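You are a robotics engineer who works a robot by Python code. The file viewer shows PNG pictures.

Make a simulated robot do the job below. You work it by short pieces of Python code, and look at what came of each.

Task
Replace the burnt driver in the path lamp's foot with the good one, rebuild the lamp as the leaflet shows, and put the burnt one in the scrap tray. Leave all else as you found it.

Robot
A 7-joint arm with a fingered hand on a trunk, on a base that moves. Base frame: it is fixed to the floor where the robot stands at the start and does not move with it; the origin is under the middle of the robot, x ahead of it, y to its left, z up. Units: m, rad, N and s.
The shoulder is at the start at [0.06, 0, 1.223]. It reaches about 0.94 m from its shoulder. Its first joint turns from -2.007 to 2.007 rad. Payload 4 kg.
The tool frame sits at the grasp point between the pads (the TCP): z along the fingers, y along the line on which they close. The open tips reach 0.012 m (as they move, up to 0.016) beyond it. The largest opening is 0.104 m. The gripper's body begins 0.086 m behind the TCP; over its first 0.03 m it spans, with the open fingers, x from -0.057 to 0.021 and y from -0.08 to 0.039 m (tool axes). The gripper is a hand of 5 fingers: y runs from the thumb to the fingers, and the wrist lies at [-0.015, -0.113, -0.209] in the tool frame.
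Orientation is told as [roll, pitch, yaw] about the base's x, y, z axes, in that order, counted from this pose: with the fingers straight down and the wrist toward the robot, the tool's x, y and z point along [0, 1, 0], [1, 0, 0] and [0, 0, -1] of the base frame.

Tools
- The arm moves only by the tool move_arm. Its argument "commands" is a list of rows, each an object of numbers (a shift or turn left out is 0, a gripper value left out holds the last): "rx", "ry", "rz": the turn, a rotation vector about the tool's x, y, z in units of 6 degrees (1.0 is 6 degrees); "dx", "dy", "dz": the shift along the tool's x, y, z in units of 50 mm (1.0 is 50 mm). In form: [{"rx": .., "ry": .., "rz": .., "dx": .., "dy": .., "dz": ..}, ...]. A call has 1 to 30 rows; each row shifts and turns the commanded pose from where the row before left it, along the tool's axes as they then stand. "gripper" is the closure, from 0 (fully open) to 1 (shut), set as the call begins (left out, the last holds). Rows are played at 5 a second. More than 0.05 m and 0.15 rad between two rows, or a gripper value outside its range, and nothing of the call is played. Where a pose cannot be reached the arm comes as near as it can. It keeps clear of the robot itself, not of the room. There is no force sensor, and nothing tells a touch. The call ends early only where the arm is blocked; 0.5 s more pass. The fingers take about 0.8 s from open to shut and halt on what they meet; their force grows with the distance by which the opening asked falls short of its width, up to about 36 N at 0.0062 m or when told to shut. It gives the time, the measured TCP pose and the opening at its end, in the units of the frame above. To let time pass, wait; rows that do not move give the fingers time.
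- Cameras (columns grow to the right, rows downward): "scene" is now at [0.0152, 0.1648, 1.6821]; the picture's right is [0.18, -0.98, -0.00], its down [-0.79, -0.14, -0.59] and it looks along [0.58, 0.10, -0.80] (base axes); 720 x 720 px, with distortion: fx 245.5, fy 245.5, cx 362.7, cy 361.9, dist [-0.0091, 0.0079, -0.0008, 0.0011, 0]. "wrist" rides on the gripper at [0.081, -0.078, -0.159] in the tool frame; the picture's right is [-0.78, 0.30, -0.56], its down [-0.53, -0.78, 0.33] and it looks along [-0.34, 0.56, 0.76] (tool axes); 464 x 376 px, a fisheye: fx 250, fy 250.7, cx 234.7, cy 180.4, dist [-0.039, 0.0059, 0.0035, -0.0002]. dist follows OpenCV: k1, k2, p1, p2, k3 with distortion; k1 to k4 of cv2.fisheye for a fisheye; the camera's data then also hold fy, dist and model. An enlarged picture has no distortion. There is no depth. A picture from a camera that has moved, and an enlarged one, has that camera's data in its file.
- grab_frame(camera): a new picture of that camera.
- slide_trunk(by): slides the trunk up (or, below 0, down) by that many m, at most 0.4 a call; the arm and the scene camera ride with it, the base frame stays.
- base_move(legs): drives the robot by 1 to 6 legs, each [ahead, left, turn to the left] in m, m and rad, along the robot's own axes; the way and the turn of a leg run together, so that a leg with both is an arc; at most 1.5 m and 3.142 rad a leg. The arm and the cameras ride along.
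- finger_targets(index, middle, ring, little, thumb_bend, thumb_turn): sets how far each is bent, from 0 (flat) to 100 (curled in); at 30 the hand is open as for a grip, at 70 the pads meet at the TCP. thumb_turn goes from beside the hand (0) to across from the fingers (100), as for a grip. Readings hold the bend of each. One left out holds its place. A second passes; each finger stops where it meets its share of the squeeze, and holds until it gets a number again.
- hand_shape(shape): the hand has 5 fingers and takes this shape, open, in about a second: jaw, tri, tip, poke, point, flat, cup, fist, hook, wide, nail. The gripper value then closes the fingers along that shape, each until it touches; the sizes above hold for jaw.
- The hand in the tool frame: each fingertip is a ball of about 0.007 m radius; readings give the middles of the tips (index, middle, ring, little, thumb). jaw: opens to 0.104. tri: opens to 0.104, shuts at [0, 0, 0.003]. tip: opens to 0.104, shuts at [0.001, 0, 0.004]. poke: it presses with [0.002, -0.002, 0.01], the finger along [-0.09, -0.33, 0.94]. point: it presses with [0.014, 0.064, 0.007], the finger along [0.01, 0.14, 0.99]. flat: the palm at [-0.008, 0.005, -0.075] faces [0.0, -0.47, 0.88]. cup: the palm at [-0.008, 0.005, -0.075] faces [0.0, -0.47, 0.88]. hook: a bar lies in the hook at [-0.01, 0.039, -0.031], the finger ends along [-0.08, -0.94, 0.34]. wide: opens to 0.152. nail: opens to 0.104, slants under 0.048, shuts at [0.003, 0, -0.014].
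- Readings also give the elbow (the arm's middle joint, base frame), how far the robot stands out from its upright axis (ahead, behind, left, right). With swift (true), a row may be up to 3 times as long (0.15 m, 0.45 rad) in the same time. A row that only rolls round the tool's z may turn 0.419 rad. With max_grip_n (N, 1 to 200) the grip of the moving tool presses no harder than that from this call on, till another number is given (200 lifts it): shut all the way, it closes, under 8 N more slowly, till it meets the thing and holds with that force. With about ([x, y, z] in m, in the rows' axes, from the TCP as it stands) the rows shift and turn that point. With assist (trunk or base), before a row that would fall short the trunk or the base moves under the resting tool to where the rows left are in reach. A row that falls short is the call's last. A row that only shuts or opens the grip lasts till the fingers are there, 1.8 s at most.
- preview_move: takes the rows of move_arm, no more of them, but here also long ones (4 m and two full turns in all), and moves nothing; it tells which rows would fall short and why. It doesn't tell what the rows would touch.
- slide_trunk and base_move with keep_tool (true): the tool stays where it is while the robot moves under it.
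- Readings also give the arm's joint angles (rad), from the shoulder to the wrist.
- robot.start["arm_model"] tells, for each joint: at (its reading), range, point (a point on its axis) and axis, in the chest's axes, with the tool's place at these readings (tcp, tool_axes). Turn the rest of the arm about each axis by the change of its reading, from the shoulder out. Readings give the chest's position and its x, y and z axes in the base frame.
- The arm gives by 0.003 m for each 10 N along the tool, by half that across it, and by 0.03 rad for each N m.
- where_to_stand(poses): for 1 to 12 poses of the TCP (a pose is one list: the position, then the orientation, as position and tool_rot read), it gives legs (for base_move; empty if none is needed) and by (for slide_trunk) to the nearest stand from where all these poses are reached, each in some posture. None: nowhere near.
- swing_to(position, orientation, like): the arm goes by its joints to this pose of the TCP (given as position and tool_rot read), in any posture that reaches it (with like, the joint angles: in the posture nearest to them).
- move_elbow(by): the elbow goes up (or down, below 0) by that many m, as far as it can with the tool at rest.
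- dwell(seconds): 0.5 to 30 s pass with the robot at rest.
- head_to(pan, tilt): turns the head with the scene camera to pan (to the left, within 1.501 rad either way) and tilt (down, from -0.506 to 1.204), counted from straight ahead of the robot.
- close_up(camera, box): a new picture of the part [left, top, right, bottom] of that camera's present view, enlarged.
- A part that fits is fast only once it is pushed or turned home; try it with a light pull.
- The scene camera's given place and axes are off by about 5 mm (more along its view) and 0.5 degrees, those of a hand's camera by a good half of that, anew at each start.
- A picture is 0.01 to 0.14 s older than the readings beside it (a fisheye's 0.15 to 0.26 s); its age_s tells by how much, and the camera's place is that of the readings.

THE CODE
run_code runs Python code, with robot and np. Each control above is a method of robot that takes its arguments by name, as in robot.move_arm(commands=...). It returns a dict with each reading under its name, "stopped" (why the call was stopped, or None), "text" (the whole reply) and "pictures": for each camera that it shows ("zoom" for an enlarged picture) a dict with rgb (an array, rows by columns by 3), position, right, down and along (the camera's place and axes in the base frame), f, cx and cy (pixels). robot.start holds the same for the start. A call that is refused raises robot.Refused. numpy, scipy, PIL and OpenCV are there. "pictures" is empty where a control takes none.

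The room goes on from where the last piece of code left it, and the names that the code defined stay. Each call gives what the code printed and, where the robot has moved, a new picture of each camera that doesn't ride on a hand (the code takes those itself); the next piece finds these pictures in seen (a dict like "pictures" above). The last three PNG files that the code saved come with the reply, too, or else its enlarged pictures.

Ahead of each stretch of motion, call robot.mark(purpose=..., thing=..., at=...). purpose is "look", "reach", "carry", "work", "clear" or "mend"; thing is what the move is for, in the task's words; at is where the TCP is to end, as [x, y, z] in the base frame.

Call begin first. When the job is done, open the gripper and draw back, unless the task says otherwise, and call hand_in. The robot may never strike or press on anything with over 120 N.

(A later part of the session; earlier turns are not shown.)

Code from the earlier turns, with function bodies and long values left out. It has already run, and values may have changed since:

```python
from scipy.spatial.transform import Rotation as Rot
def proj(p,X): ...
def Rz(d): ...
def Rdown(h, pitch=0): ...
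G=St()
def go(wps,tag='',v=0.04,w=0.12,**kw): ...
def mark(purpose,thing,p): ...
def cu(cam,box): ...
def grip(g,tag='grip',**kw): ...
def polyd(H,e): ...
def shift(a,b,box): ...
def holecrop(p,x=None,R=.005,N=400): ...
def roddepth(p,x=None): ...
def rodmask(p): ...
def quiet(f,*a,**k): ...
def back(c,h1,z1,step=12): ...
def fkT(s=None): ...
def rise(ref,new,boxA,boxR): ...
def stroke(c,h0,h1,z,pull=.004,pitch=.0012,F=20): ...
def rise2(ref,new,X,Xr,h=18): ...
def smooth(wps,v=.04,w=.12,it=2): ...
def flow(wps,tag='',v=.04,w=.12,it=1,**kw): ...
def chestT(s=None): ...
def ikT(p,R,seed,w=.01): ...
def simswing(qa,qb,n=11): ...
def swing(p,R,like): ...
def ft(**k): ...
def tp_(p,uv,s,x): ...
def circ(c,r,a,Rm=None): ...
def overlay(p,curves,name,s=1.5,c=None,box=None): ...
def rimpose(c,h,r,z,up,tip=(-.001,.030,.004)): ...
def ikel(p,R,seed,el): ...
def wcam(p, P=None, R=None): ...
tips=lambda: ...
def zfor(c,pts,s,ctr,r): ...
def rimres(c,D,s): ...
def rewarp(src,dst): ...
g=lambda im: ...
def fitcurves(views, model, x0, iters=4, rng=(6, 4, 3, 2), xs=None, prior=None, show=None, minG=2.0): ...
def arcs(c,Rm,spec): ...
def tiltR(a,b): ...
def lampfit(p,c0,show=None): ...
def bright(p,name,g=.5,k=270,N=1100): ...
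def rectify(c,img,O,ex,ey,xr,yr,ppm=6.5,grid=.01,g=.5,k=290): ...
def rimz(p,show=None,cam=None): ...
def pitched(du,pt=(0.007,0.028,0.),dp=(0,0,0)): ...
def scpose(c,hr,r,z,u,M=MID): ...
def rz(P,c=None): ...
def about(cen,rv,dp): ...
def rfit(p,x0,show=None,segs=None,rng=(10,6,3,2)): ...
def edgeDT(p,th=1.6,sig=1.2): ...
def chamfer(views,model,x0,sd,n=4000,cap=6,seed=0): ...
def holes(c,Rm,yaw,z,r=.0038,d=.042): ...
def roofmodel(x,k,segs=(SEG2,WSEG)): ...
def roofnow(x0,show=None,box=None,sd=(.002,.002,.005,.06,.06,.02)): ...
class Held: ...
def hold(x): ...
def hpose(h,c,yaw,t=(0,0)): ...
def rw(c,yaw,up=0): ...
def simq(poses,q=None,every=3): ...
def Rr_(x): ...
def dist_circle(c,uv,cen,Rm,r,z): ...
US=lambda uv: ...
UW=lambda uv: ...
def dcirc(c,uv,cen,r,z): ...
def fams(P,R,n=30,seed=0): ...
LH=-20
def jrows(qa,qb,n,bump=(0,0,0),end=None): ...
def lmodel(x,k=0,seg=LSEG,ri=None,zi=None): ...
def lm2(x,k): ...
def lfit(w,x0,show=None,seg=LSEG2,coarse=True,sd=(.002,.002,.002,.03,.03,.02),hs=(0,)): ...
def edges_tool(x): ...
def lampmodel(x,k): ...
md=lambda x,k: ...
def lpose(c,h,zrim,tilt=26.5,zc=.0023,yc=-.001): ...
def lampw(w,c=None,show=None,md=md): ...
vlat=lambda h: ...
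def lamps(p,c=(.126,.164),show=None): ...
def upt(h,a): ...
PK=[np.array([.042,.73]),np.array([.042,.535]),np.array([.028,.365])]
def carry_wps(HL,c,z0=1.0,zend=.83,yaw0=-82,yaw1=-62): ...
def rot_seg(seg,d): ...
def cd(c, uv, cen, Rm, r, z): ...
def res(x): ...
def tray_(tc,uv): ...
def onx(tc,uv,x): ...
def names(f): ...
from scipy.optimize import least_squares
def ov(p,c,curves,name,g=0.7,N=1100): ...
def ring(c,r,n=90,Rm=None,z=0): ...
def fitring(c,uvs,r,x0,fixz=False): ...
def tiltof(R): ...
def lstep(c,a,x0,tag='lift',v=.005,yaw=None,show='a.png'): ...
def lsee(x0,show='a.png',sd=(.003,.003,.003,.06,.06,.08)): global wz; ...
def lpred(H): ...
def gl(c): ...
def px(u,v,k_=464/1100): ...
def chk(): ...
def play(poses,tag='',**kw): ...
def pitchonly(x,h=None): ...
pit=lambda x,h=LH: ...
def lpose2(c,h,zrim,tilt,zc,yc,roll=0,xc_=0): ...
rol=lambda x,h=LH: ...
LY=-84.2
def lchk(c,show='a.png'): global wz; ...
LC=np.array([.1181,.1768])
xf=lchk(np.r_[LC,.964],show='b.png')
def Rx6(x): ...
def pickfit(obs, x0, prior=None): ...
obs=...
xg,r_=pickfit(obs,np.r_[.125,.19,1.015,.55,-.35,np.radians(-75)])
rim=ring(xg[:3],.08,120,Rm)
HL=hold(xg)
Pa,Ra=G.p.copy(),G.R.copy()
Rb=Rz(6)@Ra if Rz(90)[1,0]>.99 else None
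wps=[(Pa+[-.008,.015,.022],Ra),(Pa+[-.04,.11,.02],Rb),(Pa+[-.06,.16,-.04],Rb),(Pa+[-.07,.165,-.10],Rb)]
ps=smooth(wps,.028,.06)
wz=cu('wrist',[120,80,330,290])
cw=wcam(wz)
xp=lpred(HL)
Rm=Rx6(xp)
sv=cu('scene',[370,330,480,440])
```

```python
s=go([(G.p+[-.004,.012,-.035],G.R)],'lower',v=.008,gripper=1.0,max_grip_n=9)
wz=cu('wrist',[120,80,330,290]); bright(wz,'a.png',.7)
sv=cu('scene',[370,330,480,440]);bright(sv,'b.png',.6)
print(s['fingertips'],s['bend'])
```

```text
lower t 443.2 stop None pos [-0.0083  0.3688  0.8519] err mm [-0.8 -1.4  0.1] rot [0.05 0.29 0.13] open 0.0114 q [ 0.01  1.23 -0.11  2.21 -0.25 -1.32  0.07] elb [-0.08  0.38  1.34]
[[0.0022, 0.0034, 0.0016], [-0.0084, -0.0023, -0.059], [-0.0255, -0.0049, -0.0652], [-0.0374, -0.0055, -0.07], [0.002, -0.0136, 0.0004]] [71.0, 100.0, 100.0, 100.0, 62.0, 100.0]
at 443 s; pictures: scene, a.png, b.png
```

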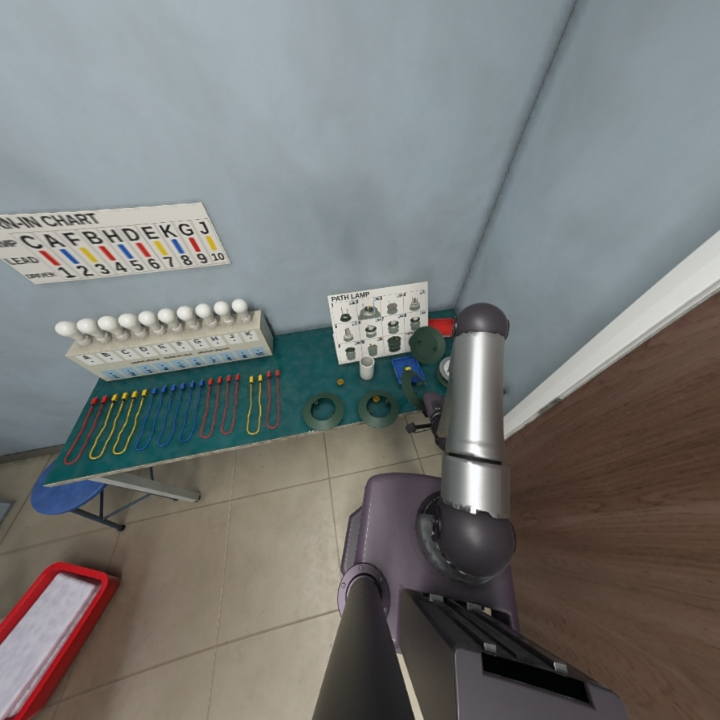

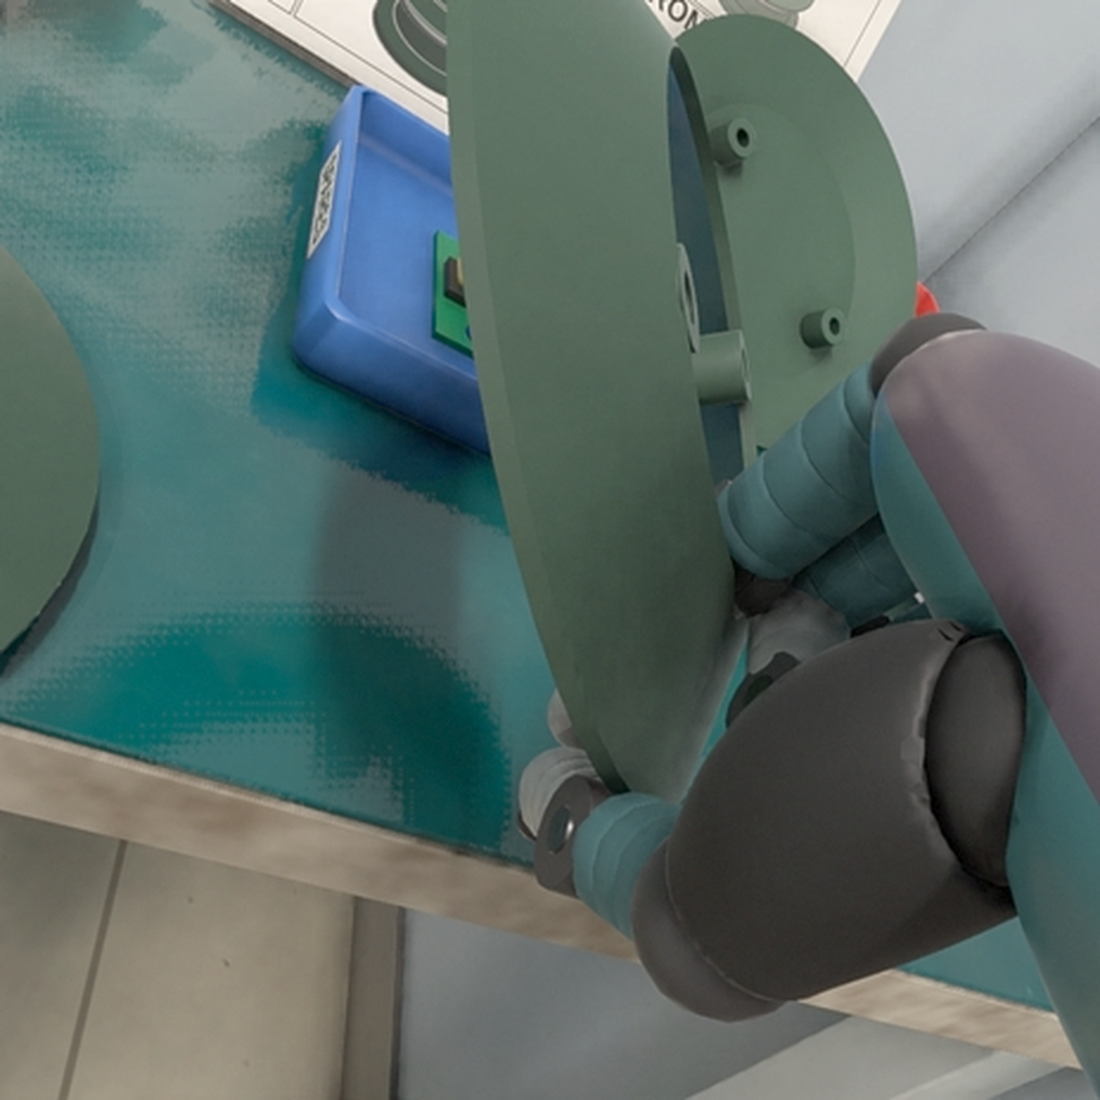

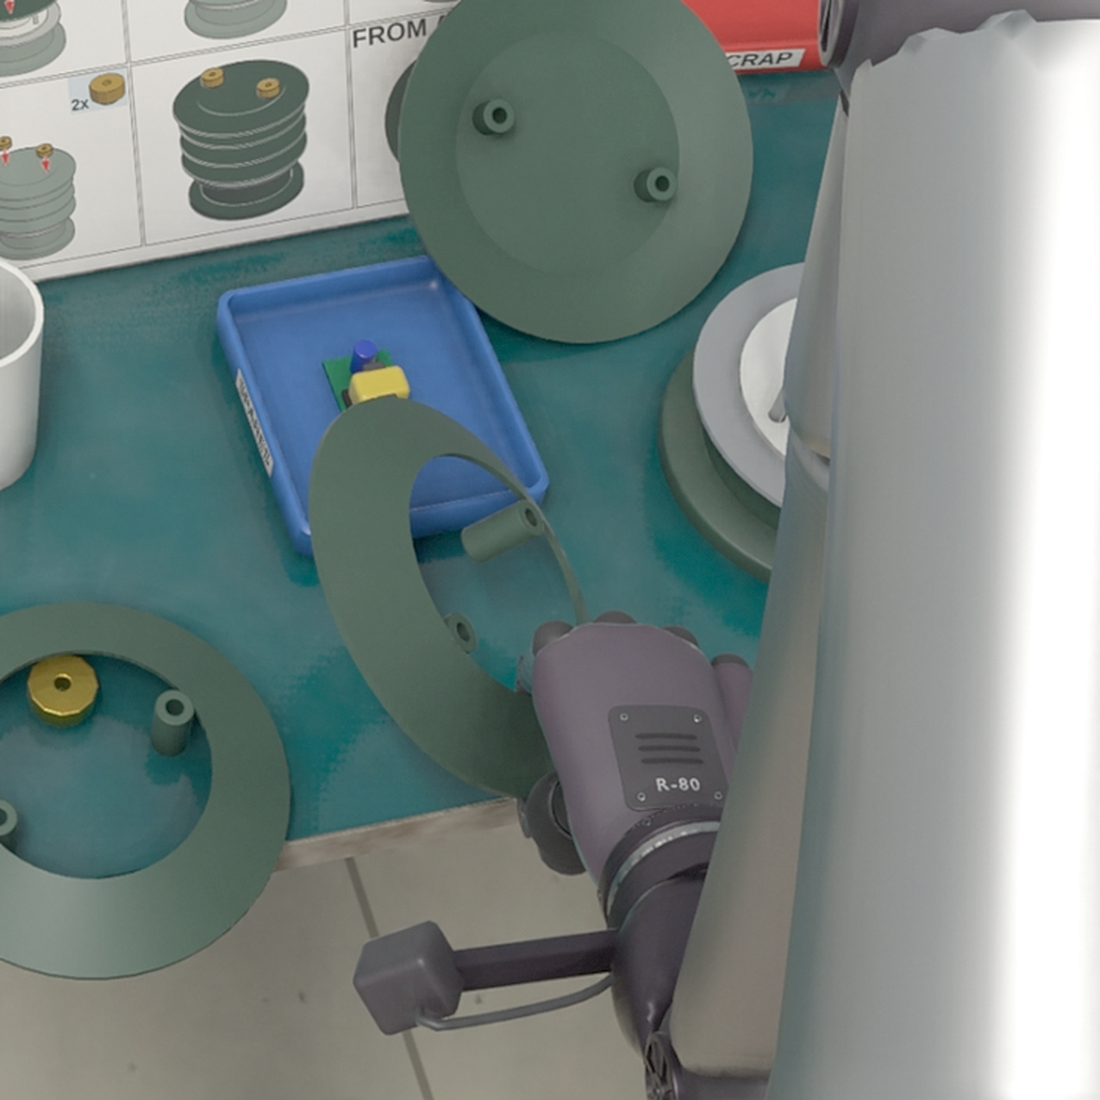

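```python
cw=wcam(wz)
obs=[(cw,u,(.08,0)) for u in [(447,20),(450,130),(464,290),(493,460),(531,610),(575,735),(600,775)]]+[(cw,u,(.08,.003)) for u in [(472,130),(485,290),(513,460),(551,610)]]+\
    [(cw,u,(.0484,.0197)) for u in [(677,46),(667,100),(674,220),(698,420),(720,520),(735,590),(699,100),(722,220)]]+[(cw,(688,298),('p',(-.0425,0,.0207))),(cw,(745,366),('p',(.0425,0,.0207)))]
xg,r_=pickfit(obs,lpred(HL)); print(np.round(xg[:3],4),np.degrees(xg[3:]),r_)
HL=hold(xg); HLR=HL
Rm=Rx6(xg); ov(wz,cw,[ring(xg[:3],.08,120,Rm),ring(xg[:3],.0484,120,Rm,.0197)],'a.png')
tp=np.array(G.s['fingertips'])
for yaw in (-70,-80):
    Pe,Re=hpose(HL,[.031,.362,.816],yaw,(0,4.5))
    print(yaw,np.round(Pe,3),np.round(Re,2),'tips',np.round(Pe+tp@Re.T,3)[[0,4]],'cam',np.round(Pe+Re@[.081,-.078,-.159],3))
    simq(smooth([(Pe+[0,0,.02],Re),(Pe,Re)],.02,.1),every=4)
```

```text
[0.045  0.3879 0.8883] [ 38.5596 -10.1843 -49.6326] [-0.  -0.6 -0.3 -0.5 -0.9 -0.2 -1.3  0.9  2.   2.   1.1  0.5 -0.9 -1.1
 -0.2 -1.3  0.4  0.4 -0.6  1.9 -0.4  1.  -0.7]
-70 [-0.034  0.35   0.813] [[ 0.37  0.92 -0.09]
 [ 0.66 -0.34 -0.67]
 [-0.65  0.19 -0.73]] tips [[-0.03   0.35   0.811]
 [-0.046  0.356  0.808]] cam [-0.061  0.537  0.862]
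0 [-0.01   0.369  0.85 ] [-0.02  1.23 -0.1   2.21 -0.18 -1.32  0.03] 0.0 elb [-0.08  0.39  1.34] wr [-0.19  0.4   1.01]
4 [-0.021  0.36   0.842] [-0.23  1.22 -0.04  2.21  0.37 -1.22 -0.25] 0.0 elb [-0.06  0.46  1.34] wr [-0.16  0.46  1.01]
8 [-0.032  0.352  0.83 ] [-0.4   1.3   0.01  2.07  0.91 -1.21 -0.6 ] 0.0 elb [-0.05  0.51  1.32] wr [-0.13  0.51  0.98]
10 [-0.034  0.35   0.813] [-0.42  1.36  0.02  2.01  0.95 -1.22 -0.63] 0.0 elb [-0.04  0.52  1.3 ] wr [-0.12  0.52  0.95]
-80 [-0.035  0.362  0.813] [[ 0.48  0.85 -0.21]
 [ 0.58 -0.49 -0.66]
 [-0.66  0.2  -0.73]] tips [[-0.032  0.36   0.811]
 [-0.046  0.369  0.808]] cam [-0.029  0.551  0.859]
0 [-0.009  0.37   0.85 ] [-0.02  1.23 -0.1   2.22 -0.17 -1.31  0.03] 0.0 elb [-0.08  0.39  1.34] wr [-0.19  0.4   1.01]
4 [-0.02   0.366  0.843] [-0.23  1.21 -0.    2.2   0.44 -1.2  -0.23] 0.0 elb [-0.06  0.46  1.35] wr [-0.15  0.47  1.01]
8 [-0.031  0.363  0.835] [-0.39  1.26  0.07  2.05  1.03 -1.17 -0.6 ] 0.0 elb [-0.05  0.51  1.33] wr [-0.11  0.53  0.99]
11 [-0.035  0.362  0.813] [-0.42  1.36  0.08  1.93  1.19 -1.22 -0.73] 0.0 elb [-0.04  0.52  1.3 ] wr [-0.09  0.55  0.95]
at 443 s; pictures: a.png
```

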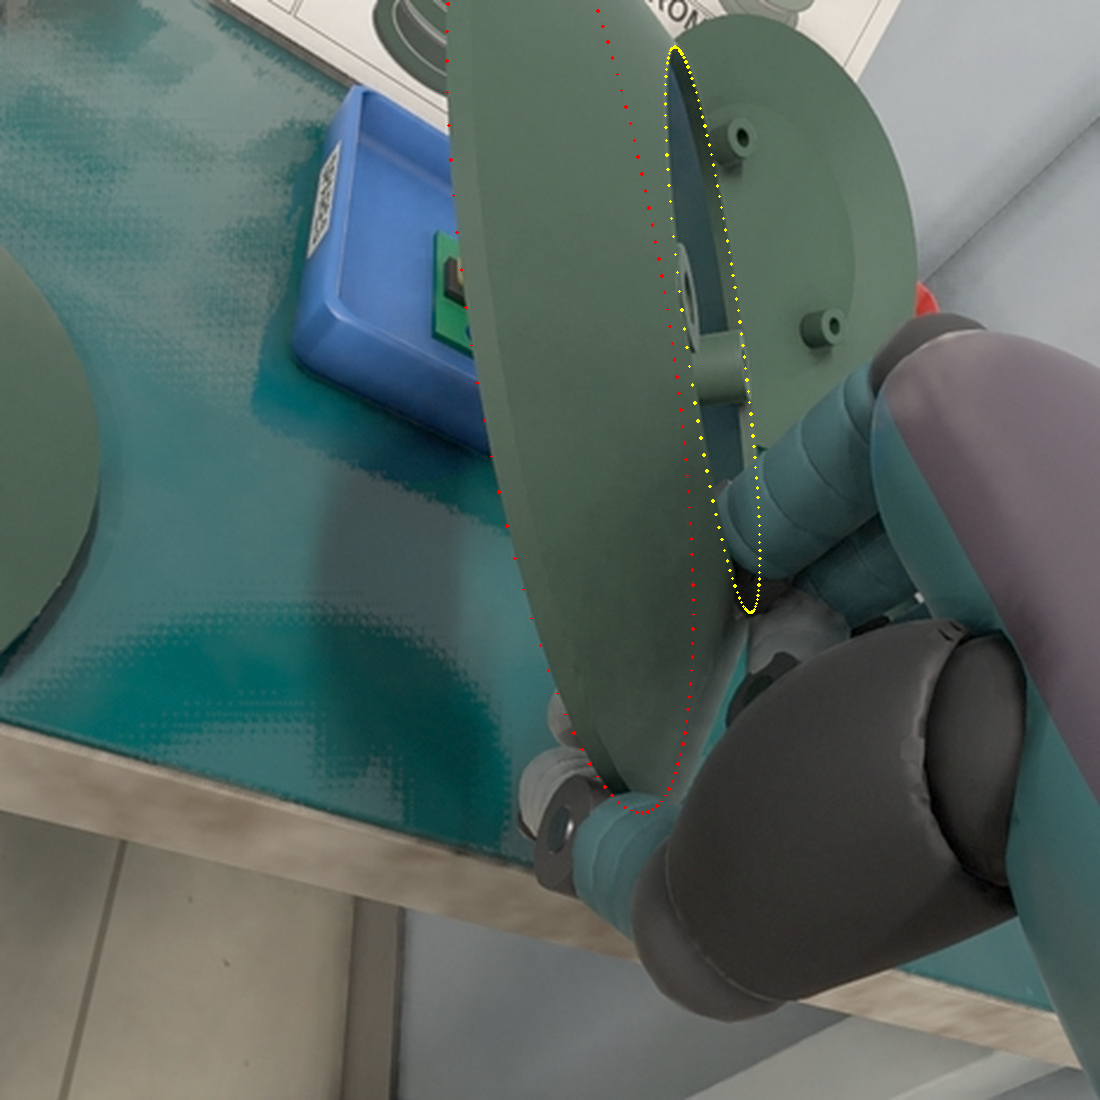

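```python
PK[2]=np.array([.031,.360])
P1,R1=hpose(HL,np.r_[PK[2],.842],-68,(0,3))
ps=smooth([(P1,R1)],.015,.09)
s=play(ps,'level')
wz=cu('wrist',[120,60,350,290]); cw=wcam(wz); xp=lpred(HL); Rm=Rx6(xp)
ov(wz,cw,[ring(xp[:3],.08,120,Rm),ring(xp[:3],.0484,120,Rm,.0197)],'a.png')
sv=cu('scene',[360,345,470,455]);bright(sv,'b.png',.6)
```

```text
level t 446.6 stop None pos [-0.0353  0.3459  0.8373] err mm [-1.7 -0.2  0.4] rot [ 0.18  0.02 -0.17] open 0.0114 q [-0.41  1.3  -0.01  2.09  0.88 -1.23 -0.58] elb [-0.05  0.51  1.32]
at 447 s; pictures: scene, a.png, b.png
```

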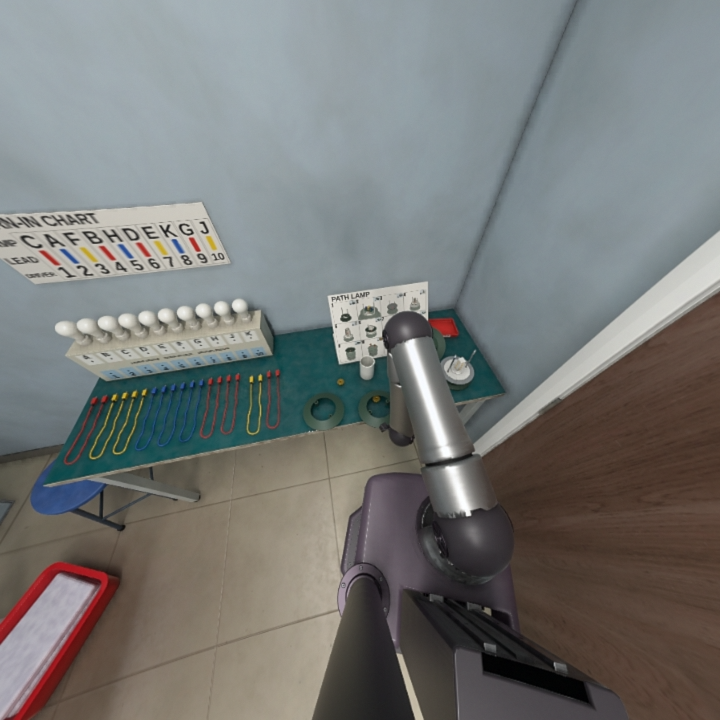

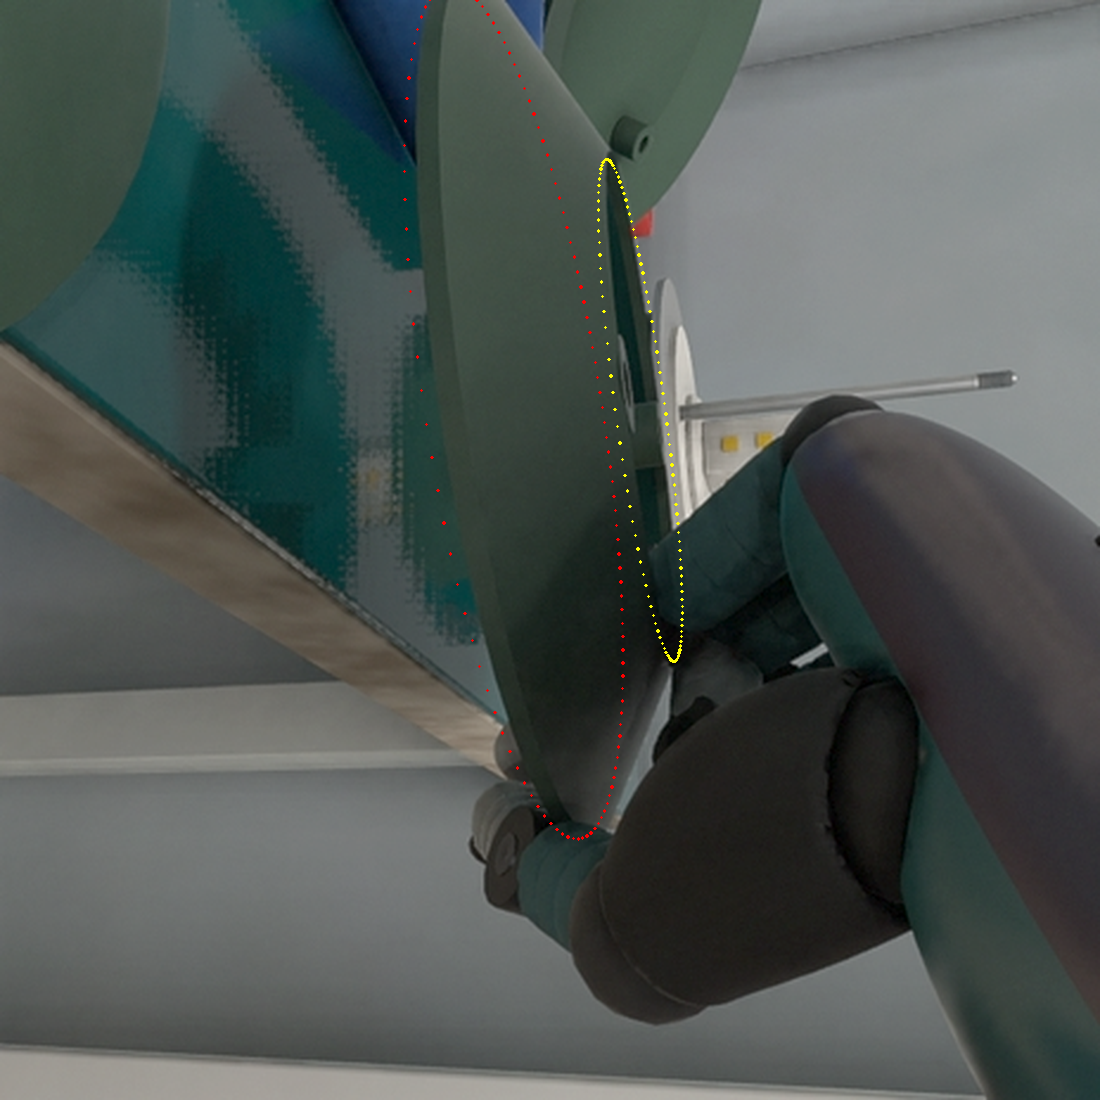

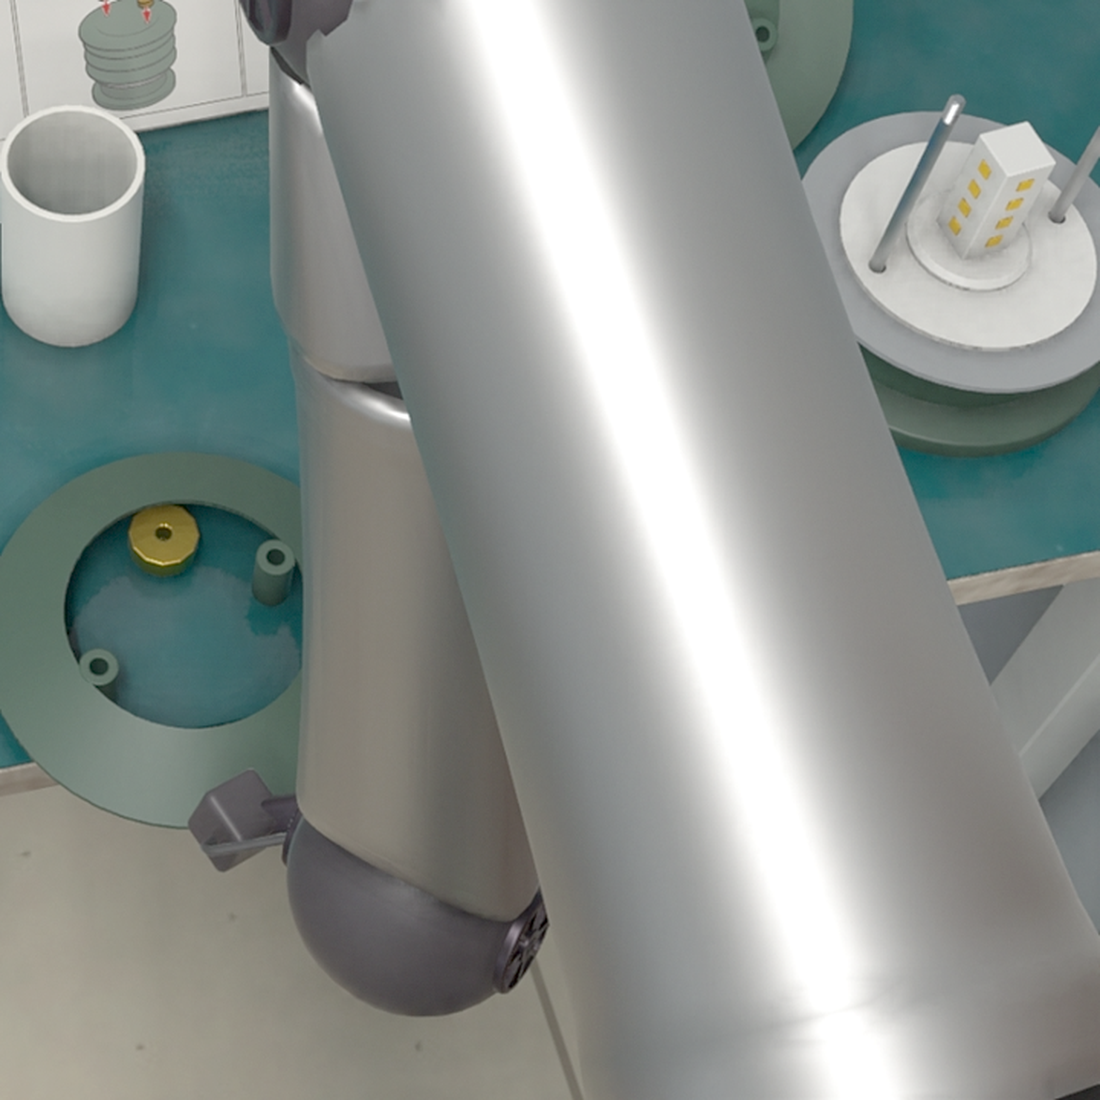

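```python
obs=[(cw,u,(.08,0)) for u in [(419,60),(417,170),(428,320),(452,480),(487,640),(530,780)]]+[(cw,u,(.08,.003)) for u in [(438,60),(436,170),(446,320),(470,480),(503,640)]]+\
    [(cw,u,(.0484,.0197)) for u in [(610,153),(608,220),(618,340),(636,470),(655,570),(630,220),(650,330)]]+[(cw,(626,382),('p',(-.0425,0,.0207))),(cw,(664,434),('p',(.0425,0,.0207)))]
xh,r_=pickfit(obs,lpred(HL),prior=[.004]*3+[.05]*3); print(np.round(xh[:3],4),np.degrees(xh[3:]),r_)
HL=hold(xh); HLR2=HL
P1,R1=hpose(HL,np.r_[PK[2],.8135],-68,(0,2))
print(P1-G.p,np.round(P1+R1@[.081,-.078,-.159],3))
assert np.linalg.norm(P1-G.p)<.04
s=go([(P1,R1)],'set down',v=.008,w=.03)
wz=cu('wrist',[120,60,350,290]); bright(wz,'b.png',.7)
```

```text
[0.0303 0.3627 0.8425] [  1.4034   3.6613 -66.572 ] [-0.6 -0.7 -0.6 -1.  -1.1  0.4  0.4  1.1  2.   1.5  1.8 -0.4 -1.  -0.6
 -1.  -1.9 -0.1  0.2  2.3  0.   1.2  0.2 -0.2  0.7  0.1  0.5  0.2  0.5]
[ 0.0005 -0.0013 -0.0305] [-0.064  0.532  0.849]
set down t 448.2 stop None pos [-0.0337  0.3455  0.8063] err mm [-0.6  0.6 -0.1] rot [0.17 0.23 0.15] open 0.0114 q [-0.42  1.42 -0.    2.    0.92 -1.28 -0.56] elb [-0.04  0.52  1.28]
at 448 s; pictures: scene, b.png
```

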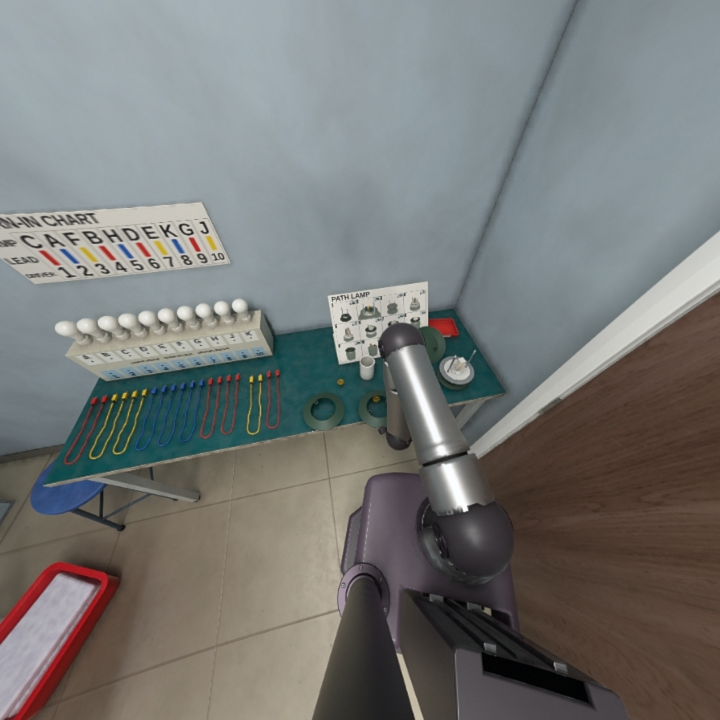

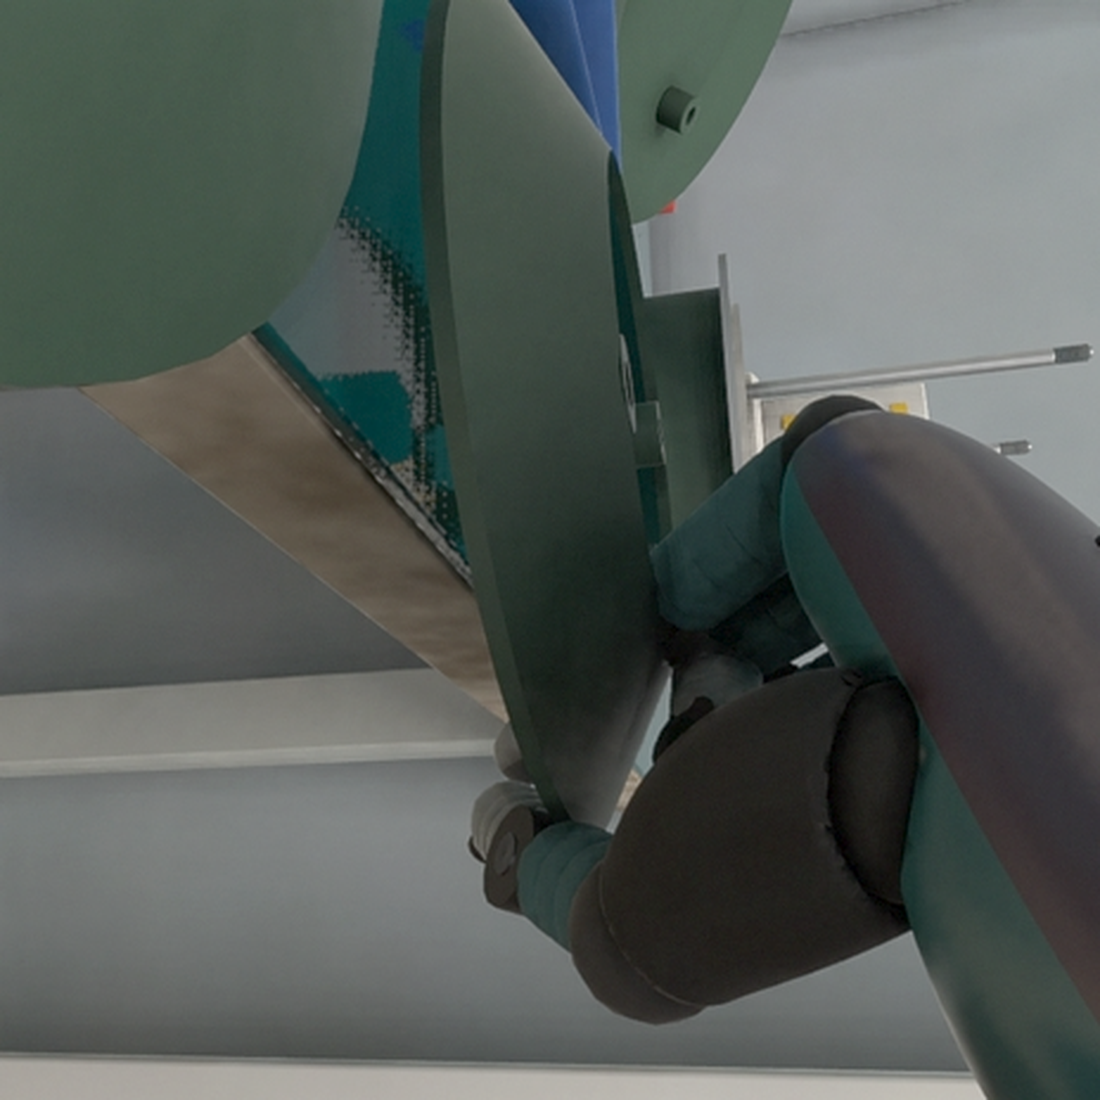

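```python
mark('clear','lowest louvre',G.p-G.R[:,2]*.07)
L1P,L1R=G.p.copy(),G.R.copy()
s=grip(.52)
wz=cu('wrist',[120,60,350,290]); cw=wcam(wz)
ov(wz,cw,[ring([.031,.36,.811],.08,120),ring([.031,.36,.811],.0484,120,z=.0197)],'a.png')
```

```text
grip t 449.7 stop None pos [-0.0333  0.3443  0.8055] err mm [-0.2 -0.5 -0.9] rot [ 0.14 -0.01  0.11] open 0.0508 q [-0.42  1.42 -0.    1.99  0.92 -1.28 -0.55] elb [-0.04  0.52  1.28]
   tips [[0.0002, 0.0317, 0.0036], [-0.0083, -0.0032, -0.0481], [-0.0245, -0.0061, -0.056], [-0.0357, -0.0081, -0.0625], [0.0002, -0.0337, 0.0022]] [50.0, 93.0, 95.0, 96.0, 50.0, 100.0]
at 450 s; pictures: scene, a.png
```

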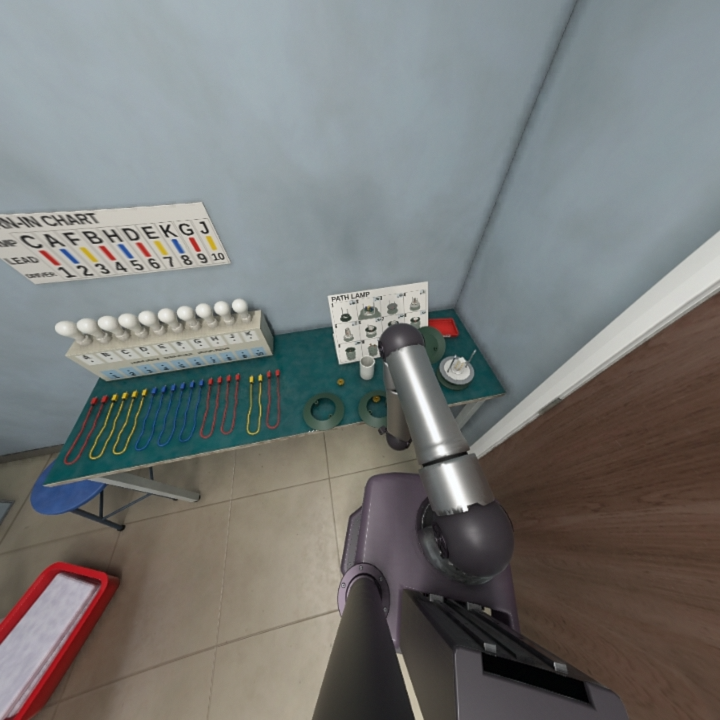

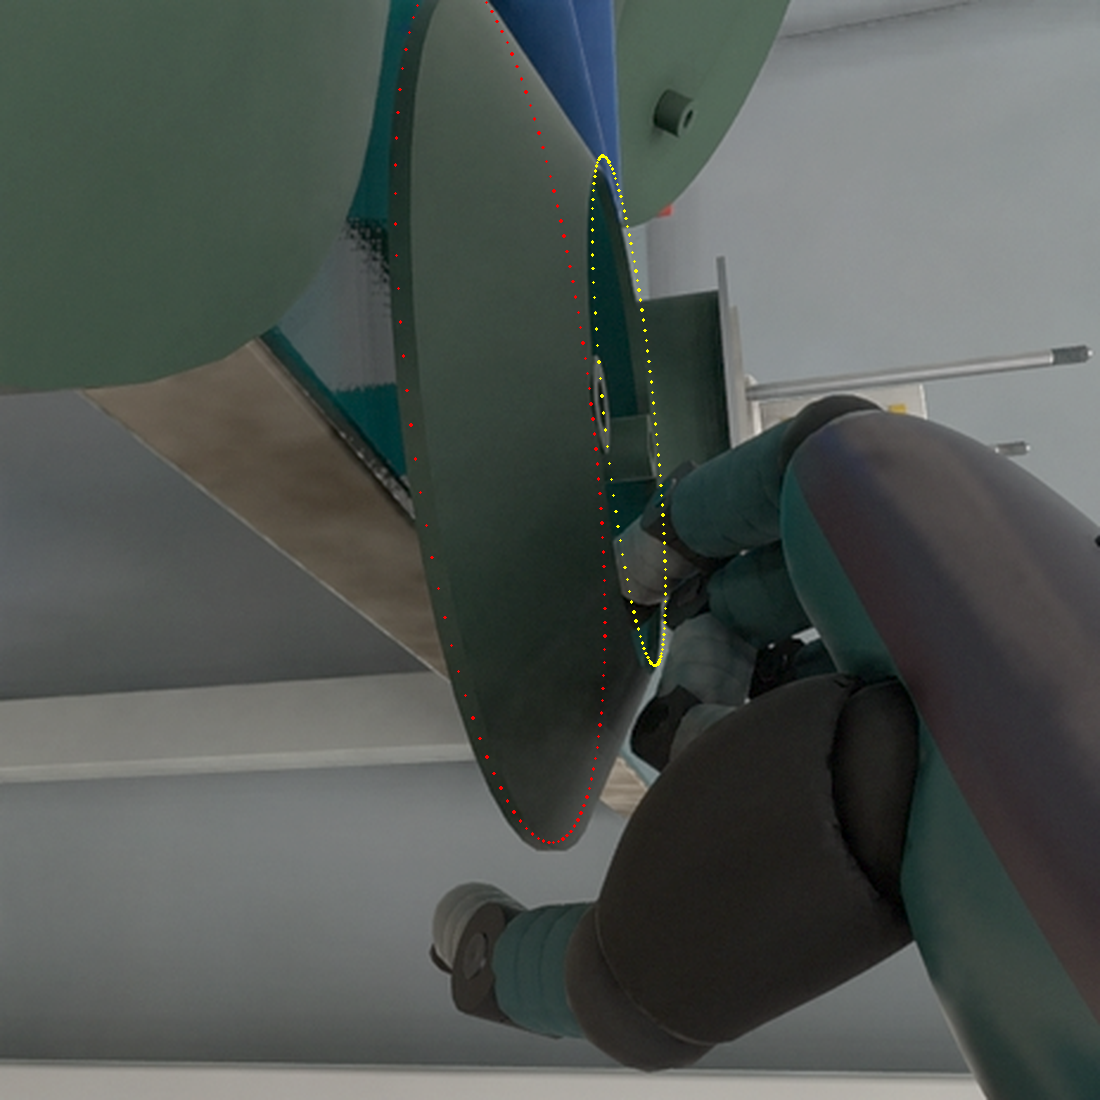

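```python
L1X=np.array([.029,.360,.811,0,0,np.radians(-68)])
wz=cu('wrist',[225,95,345,215]); cw=wcam(wz)
LC=np.array([.118,.1765]); u_=np.array([np.cos(np.radians(LY)),np.sin(np.radians(LY))]); v_=np.array([-u_[1],u_[0]])
def seg(a,b,n=30): return np.linspace(a,b,n)
cv=[ring([*LC,.845],.07),ring([*LC,.8485],.053),ring([*LC,.8535],.025),np.vstack([seg(np.r_[LC+sg*.042*u_,.845],np.r_[LC+sg*.042*u_,.964]) for sg in(-1,1)]),
    np.vstack([seg(np.r_[LC+a*.0105*u_+b*.0105*v_,.8535],np.r_[LC+a*.0105*u_+b*.0105*v_,.92]) for a in(-1,1) for b in(-1,1)]),ring([*LC,.8415],.058)]
ov(wz,cw,cv,'a.png')
```

```text
at 450 s; pictures: a.png
```

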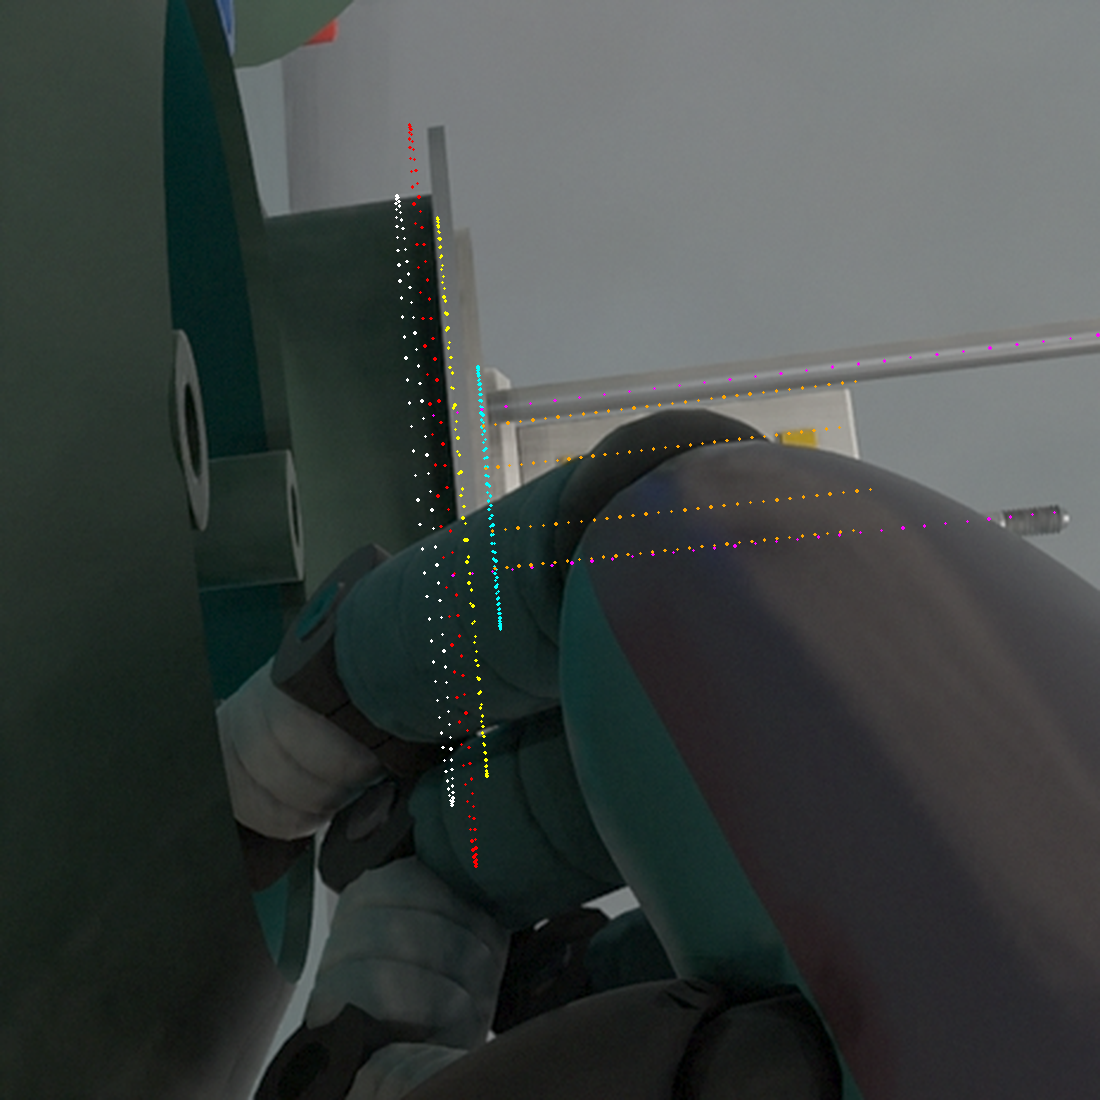

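```python
def Rlean(h,roll,pitch=0):
    R=Rdown(h,pitch); u=np.array([np.cos(np.radians(h)),np.sin(np.radians(h)),0])
    return Rot.from_rotvec(u*np.radians(roll)).as_matrix()@R
Rc_=Rlean(LY+90,-22); print(np.round(Rc_,2))
Pa,Ra=G.p.copy(),G.R.copy()
Pc=np.r_[LC,.907]-Rc_@np.array([0,-.001,.003])
from scipy.spatial.transform import Slerp
def rmid(A,B_,t): return Slerp([0,1],Rot.from_matrix([A,B_]))(t).as_matrix()
wps=[(Pa-Ra[:,2]*.03,Ra),(Pa-Ra[:,2]*.055+[0,0,.01],Ra),(np.array([.02,.30,.97]),rmid(Ra,Rc_,.6)),(Pc+[-.015,.015,.085],Rc_),(Pc+[0,0,.04],Rc_)]
ps=smooth(wps,.035,.1); simq(ps,every=3)
for p_,R_ in ps[-8:]: print(np.round(p_,3))
```

```text
[[-0.09  0.99  0.04]
 [ 0.92  0.1  -0.37]
 [-0.37 -0.   -0.93]]
0 [-0.032  0.358  0.824] [-0.45  1.36  0.02  2.03  0.96 -1.28 -0.58] 0.0 elb [-0.04  0.53  1.3 ] wr [-0.13  0.53  0.96]
3 [-0.012  0.352  0.897] [-0.37  1.06 -0.01  2.2   0.79 -1.11 -0.68] 0.0 elb [-0.08  0.5   1.4 ] wr [-0.12  0.5   1.05]
6 [0.026 0.294 0.964] [-0.09  0.73 -0.08  2.19  0.31 -0.65 -0.74] 0.0 elb [-0.16  0.44  1.48] wr [-0.09  0.4   1.14]
9 [0.083 0.22  0.987] [ 0.31  0.74  0.15  1.87 -0.11 -0.23 -0.7 ] 0.0 elb [-0.2   0.36  1.48] wr [-0.04  0.29  1.18]
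12 [0.119 0.178 0.95 ] [ 0.45  0.93  0.29  1.63 -0.22 -0.1  -0.75] 0.0 elb [-0.2   0.3   1.43] wr [-0.    0.23  1.15]
[0.011 0.315 0.946]
[0.026 0.294 0.964]
[0.043 0.27  0.976]
[0.063 0.245 0.983]
[0.083 0.22  0.987]
[0.1   0.199 0.982]
[0.111 0.186 0.968]
[0.119 0.178 0.95 ]
at 450 s; pictures: none, as the robot has not moved
```

```python
wps=[(Pa-Ra[:,2]*.03,Ra),(Pa-Ra[:,2]*.06+[0,0,.01],Ra),(np.array([.02,.30,.98]),rmid(Ra,Rc_,.6)),(Pc+[-.006,.006,.105],Rc_),(Pc+[0,0,.07],Rc_),(Pc+[0,0,.04],Rc_)]
ps=smooth(wps,.035,.1)
tp=np.array(G.s['fingertips'])
print([np.round(p_+R_@tp[0],3).tolist() for p_,R_ in ps[:3]]); print([np.round(p_+R_@tp[0],3).tolist() for p_,R_ in ps[-6:]])
mark('reach','LED carrier',Pc)
s=play(ps,'to carrier')
def lampcv(LC,LY,dz=0):
    u_=np.array([np.cos(np.radians(LY)),np.sin(np.radians(LY))]); v_=np.array([-u_[1],u_[0]])
    cs=[np.r_[LC+a*.0105*u_+b*.0105*v_,.916+dz] for a,b in((1,1),(1,-1),(-1,-1),(-1,1),(1,1))]
    return [ring([*LC,.848+dz],.07),ring([*LC,.851+dz],.053),ring([*LC,.8565+dz],.025),np.vstack([seg(np.r_[LC+sg*.042*u_,.851+dz],np.r_[LC+sg*.042*u_,.968+dz]) for sg in(-1,1)]),np.vstack([seg(cs[i],cs[i+1],8) for i in range(4)])]
wz=cu('wrist',[90,110,310,330]); cw=wcam(wz); ov(wz,cw,lampcv(LC,LY),'a.png')
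sv=cu('scene',[290,310,510,450]); bright(sv,'b.png',.8)
```

```text
[[-0.003, 0.346, 0.829], [0.0, 0.356, 0.852], [0.007, 0.357, 0.877]]
[[0.092, 0.249, 0.993], [0.112, 0.225, 0.999], [0.13, 0.204, 0.999], [0.142, 0.189, 0.988], [0.149, 0.182, 0.968], [0.151, 0.18, 0.946]]
to carrier t 453.8 stop None pos [0.1193 0.1751 0.948 ] err mm [ 0.4 -2.7 -1.8] rot [-0.04 -0.18 -0.08] open 0.0507 q [ 0.44  0.94  0.27  1.63 -0.3  -0.11 -0.65] elb [-0.19  0.3   1.43]
at 454 s; pictures: scene, a.png, b.png
```

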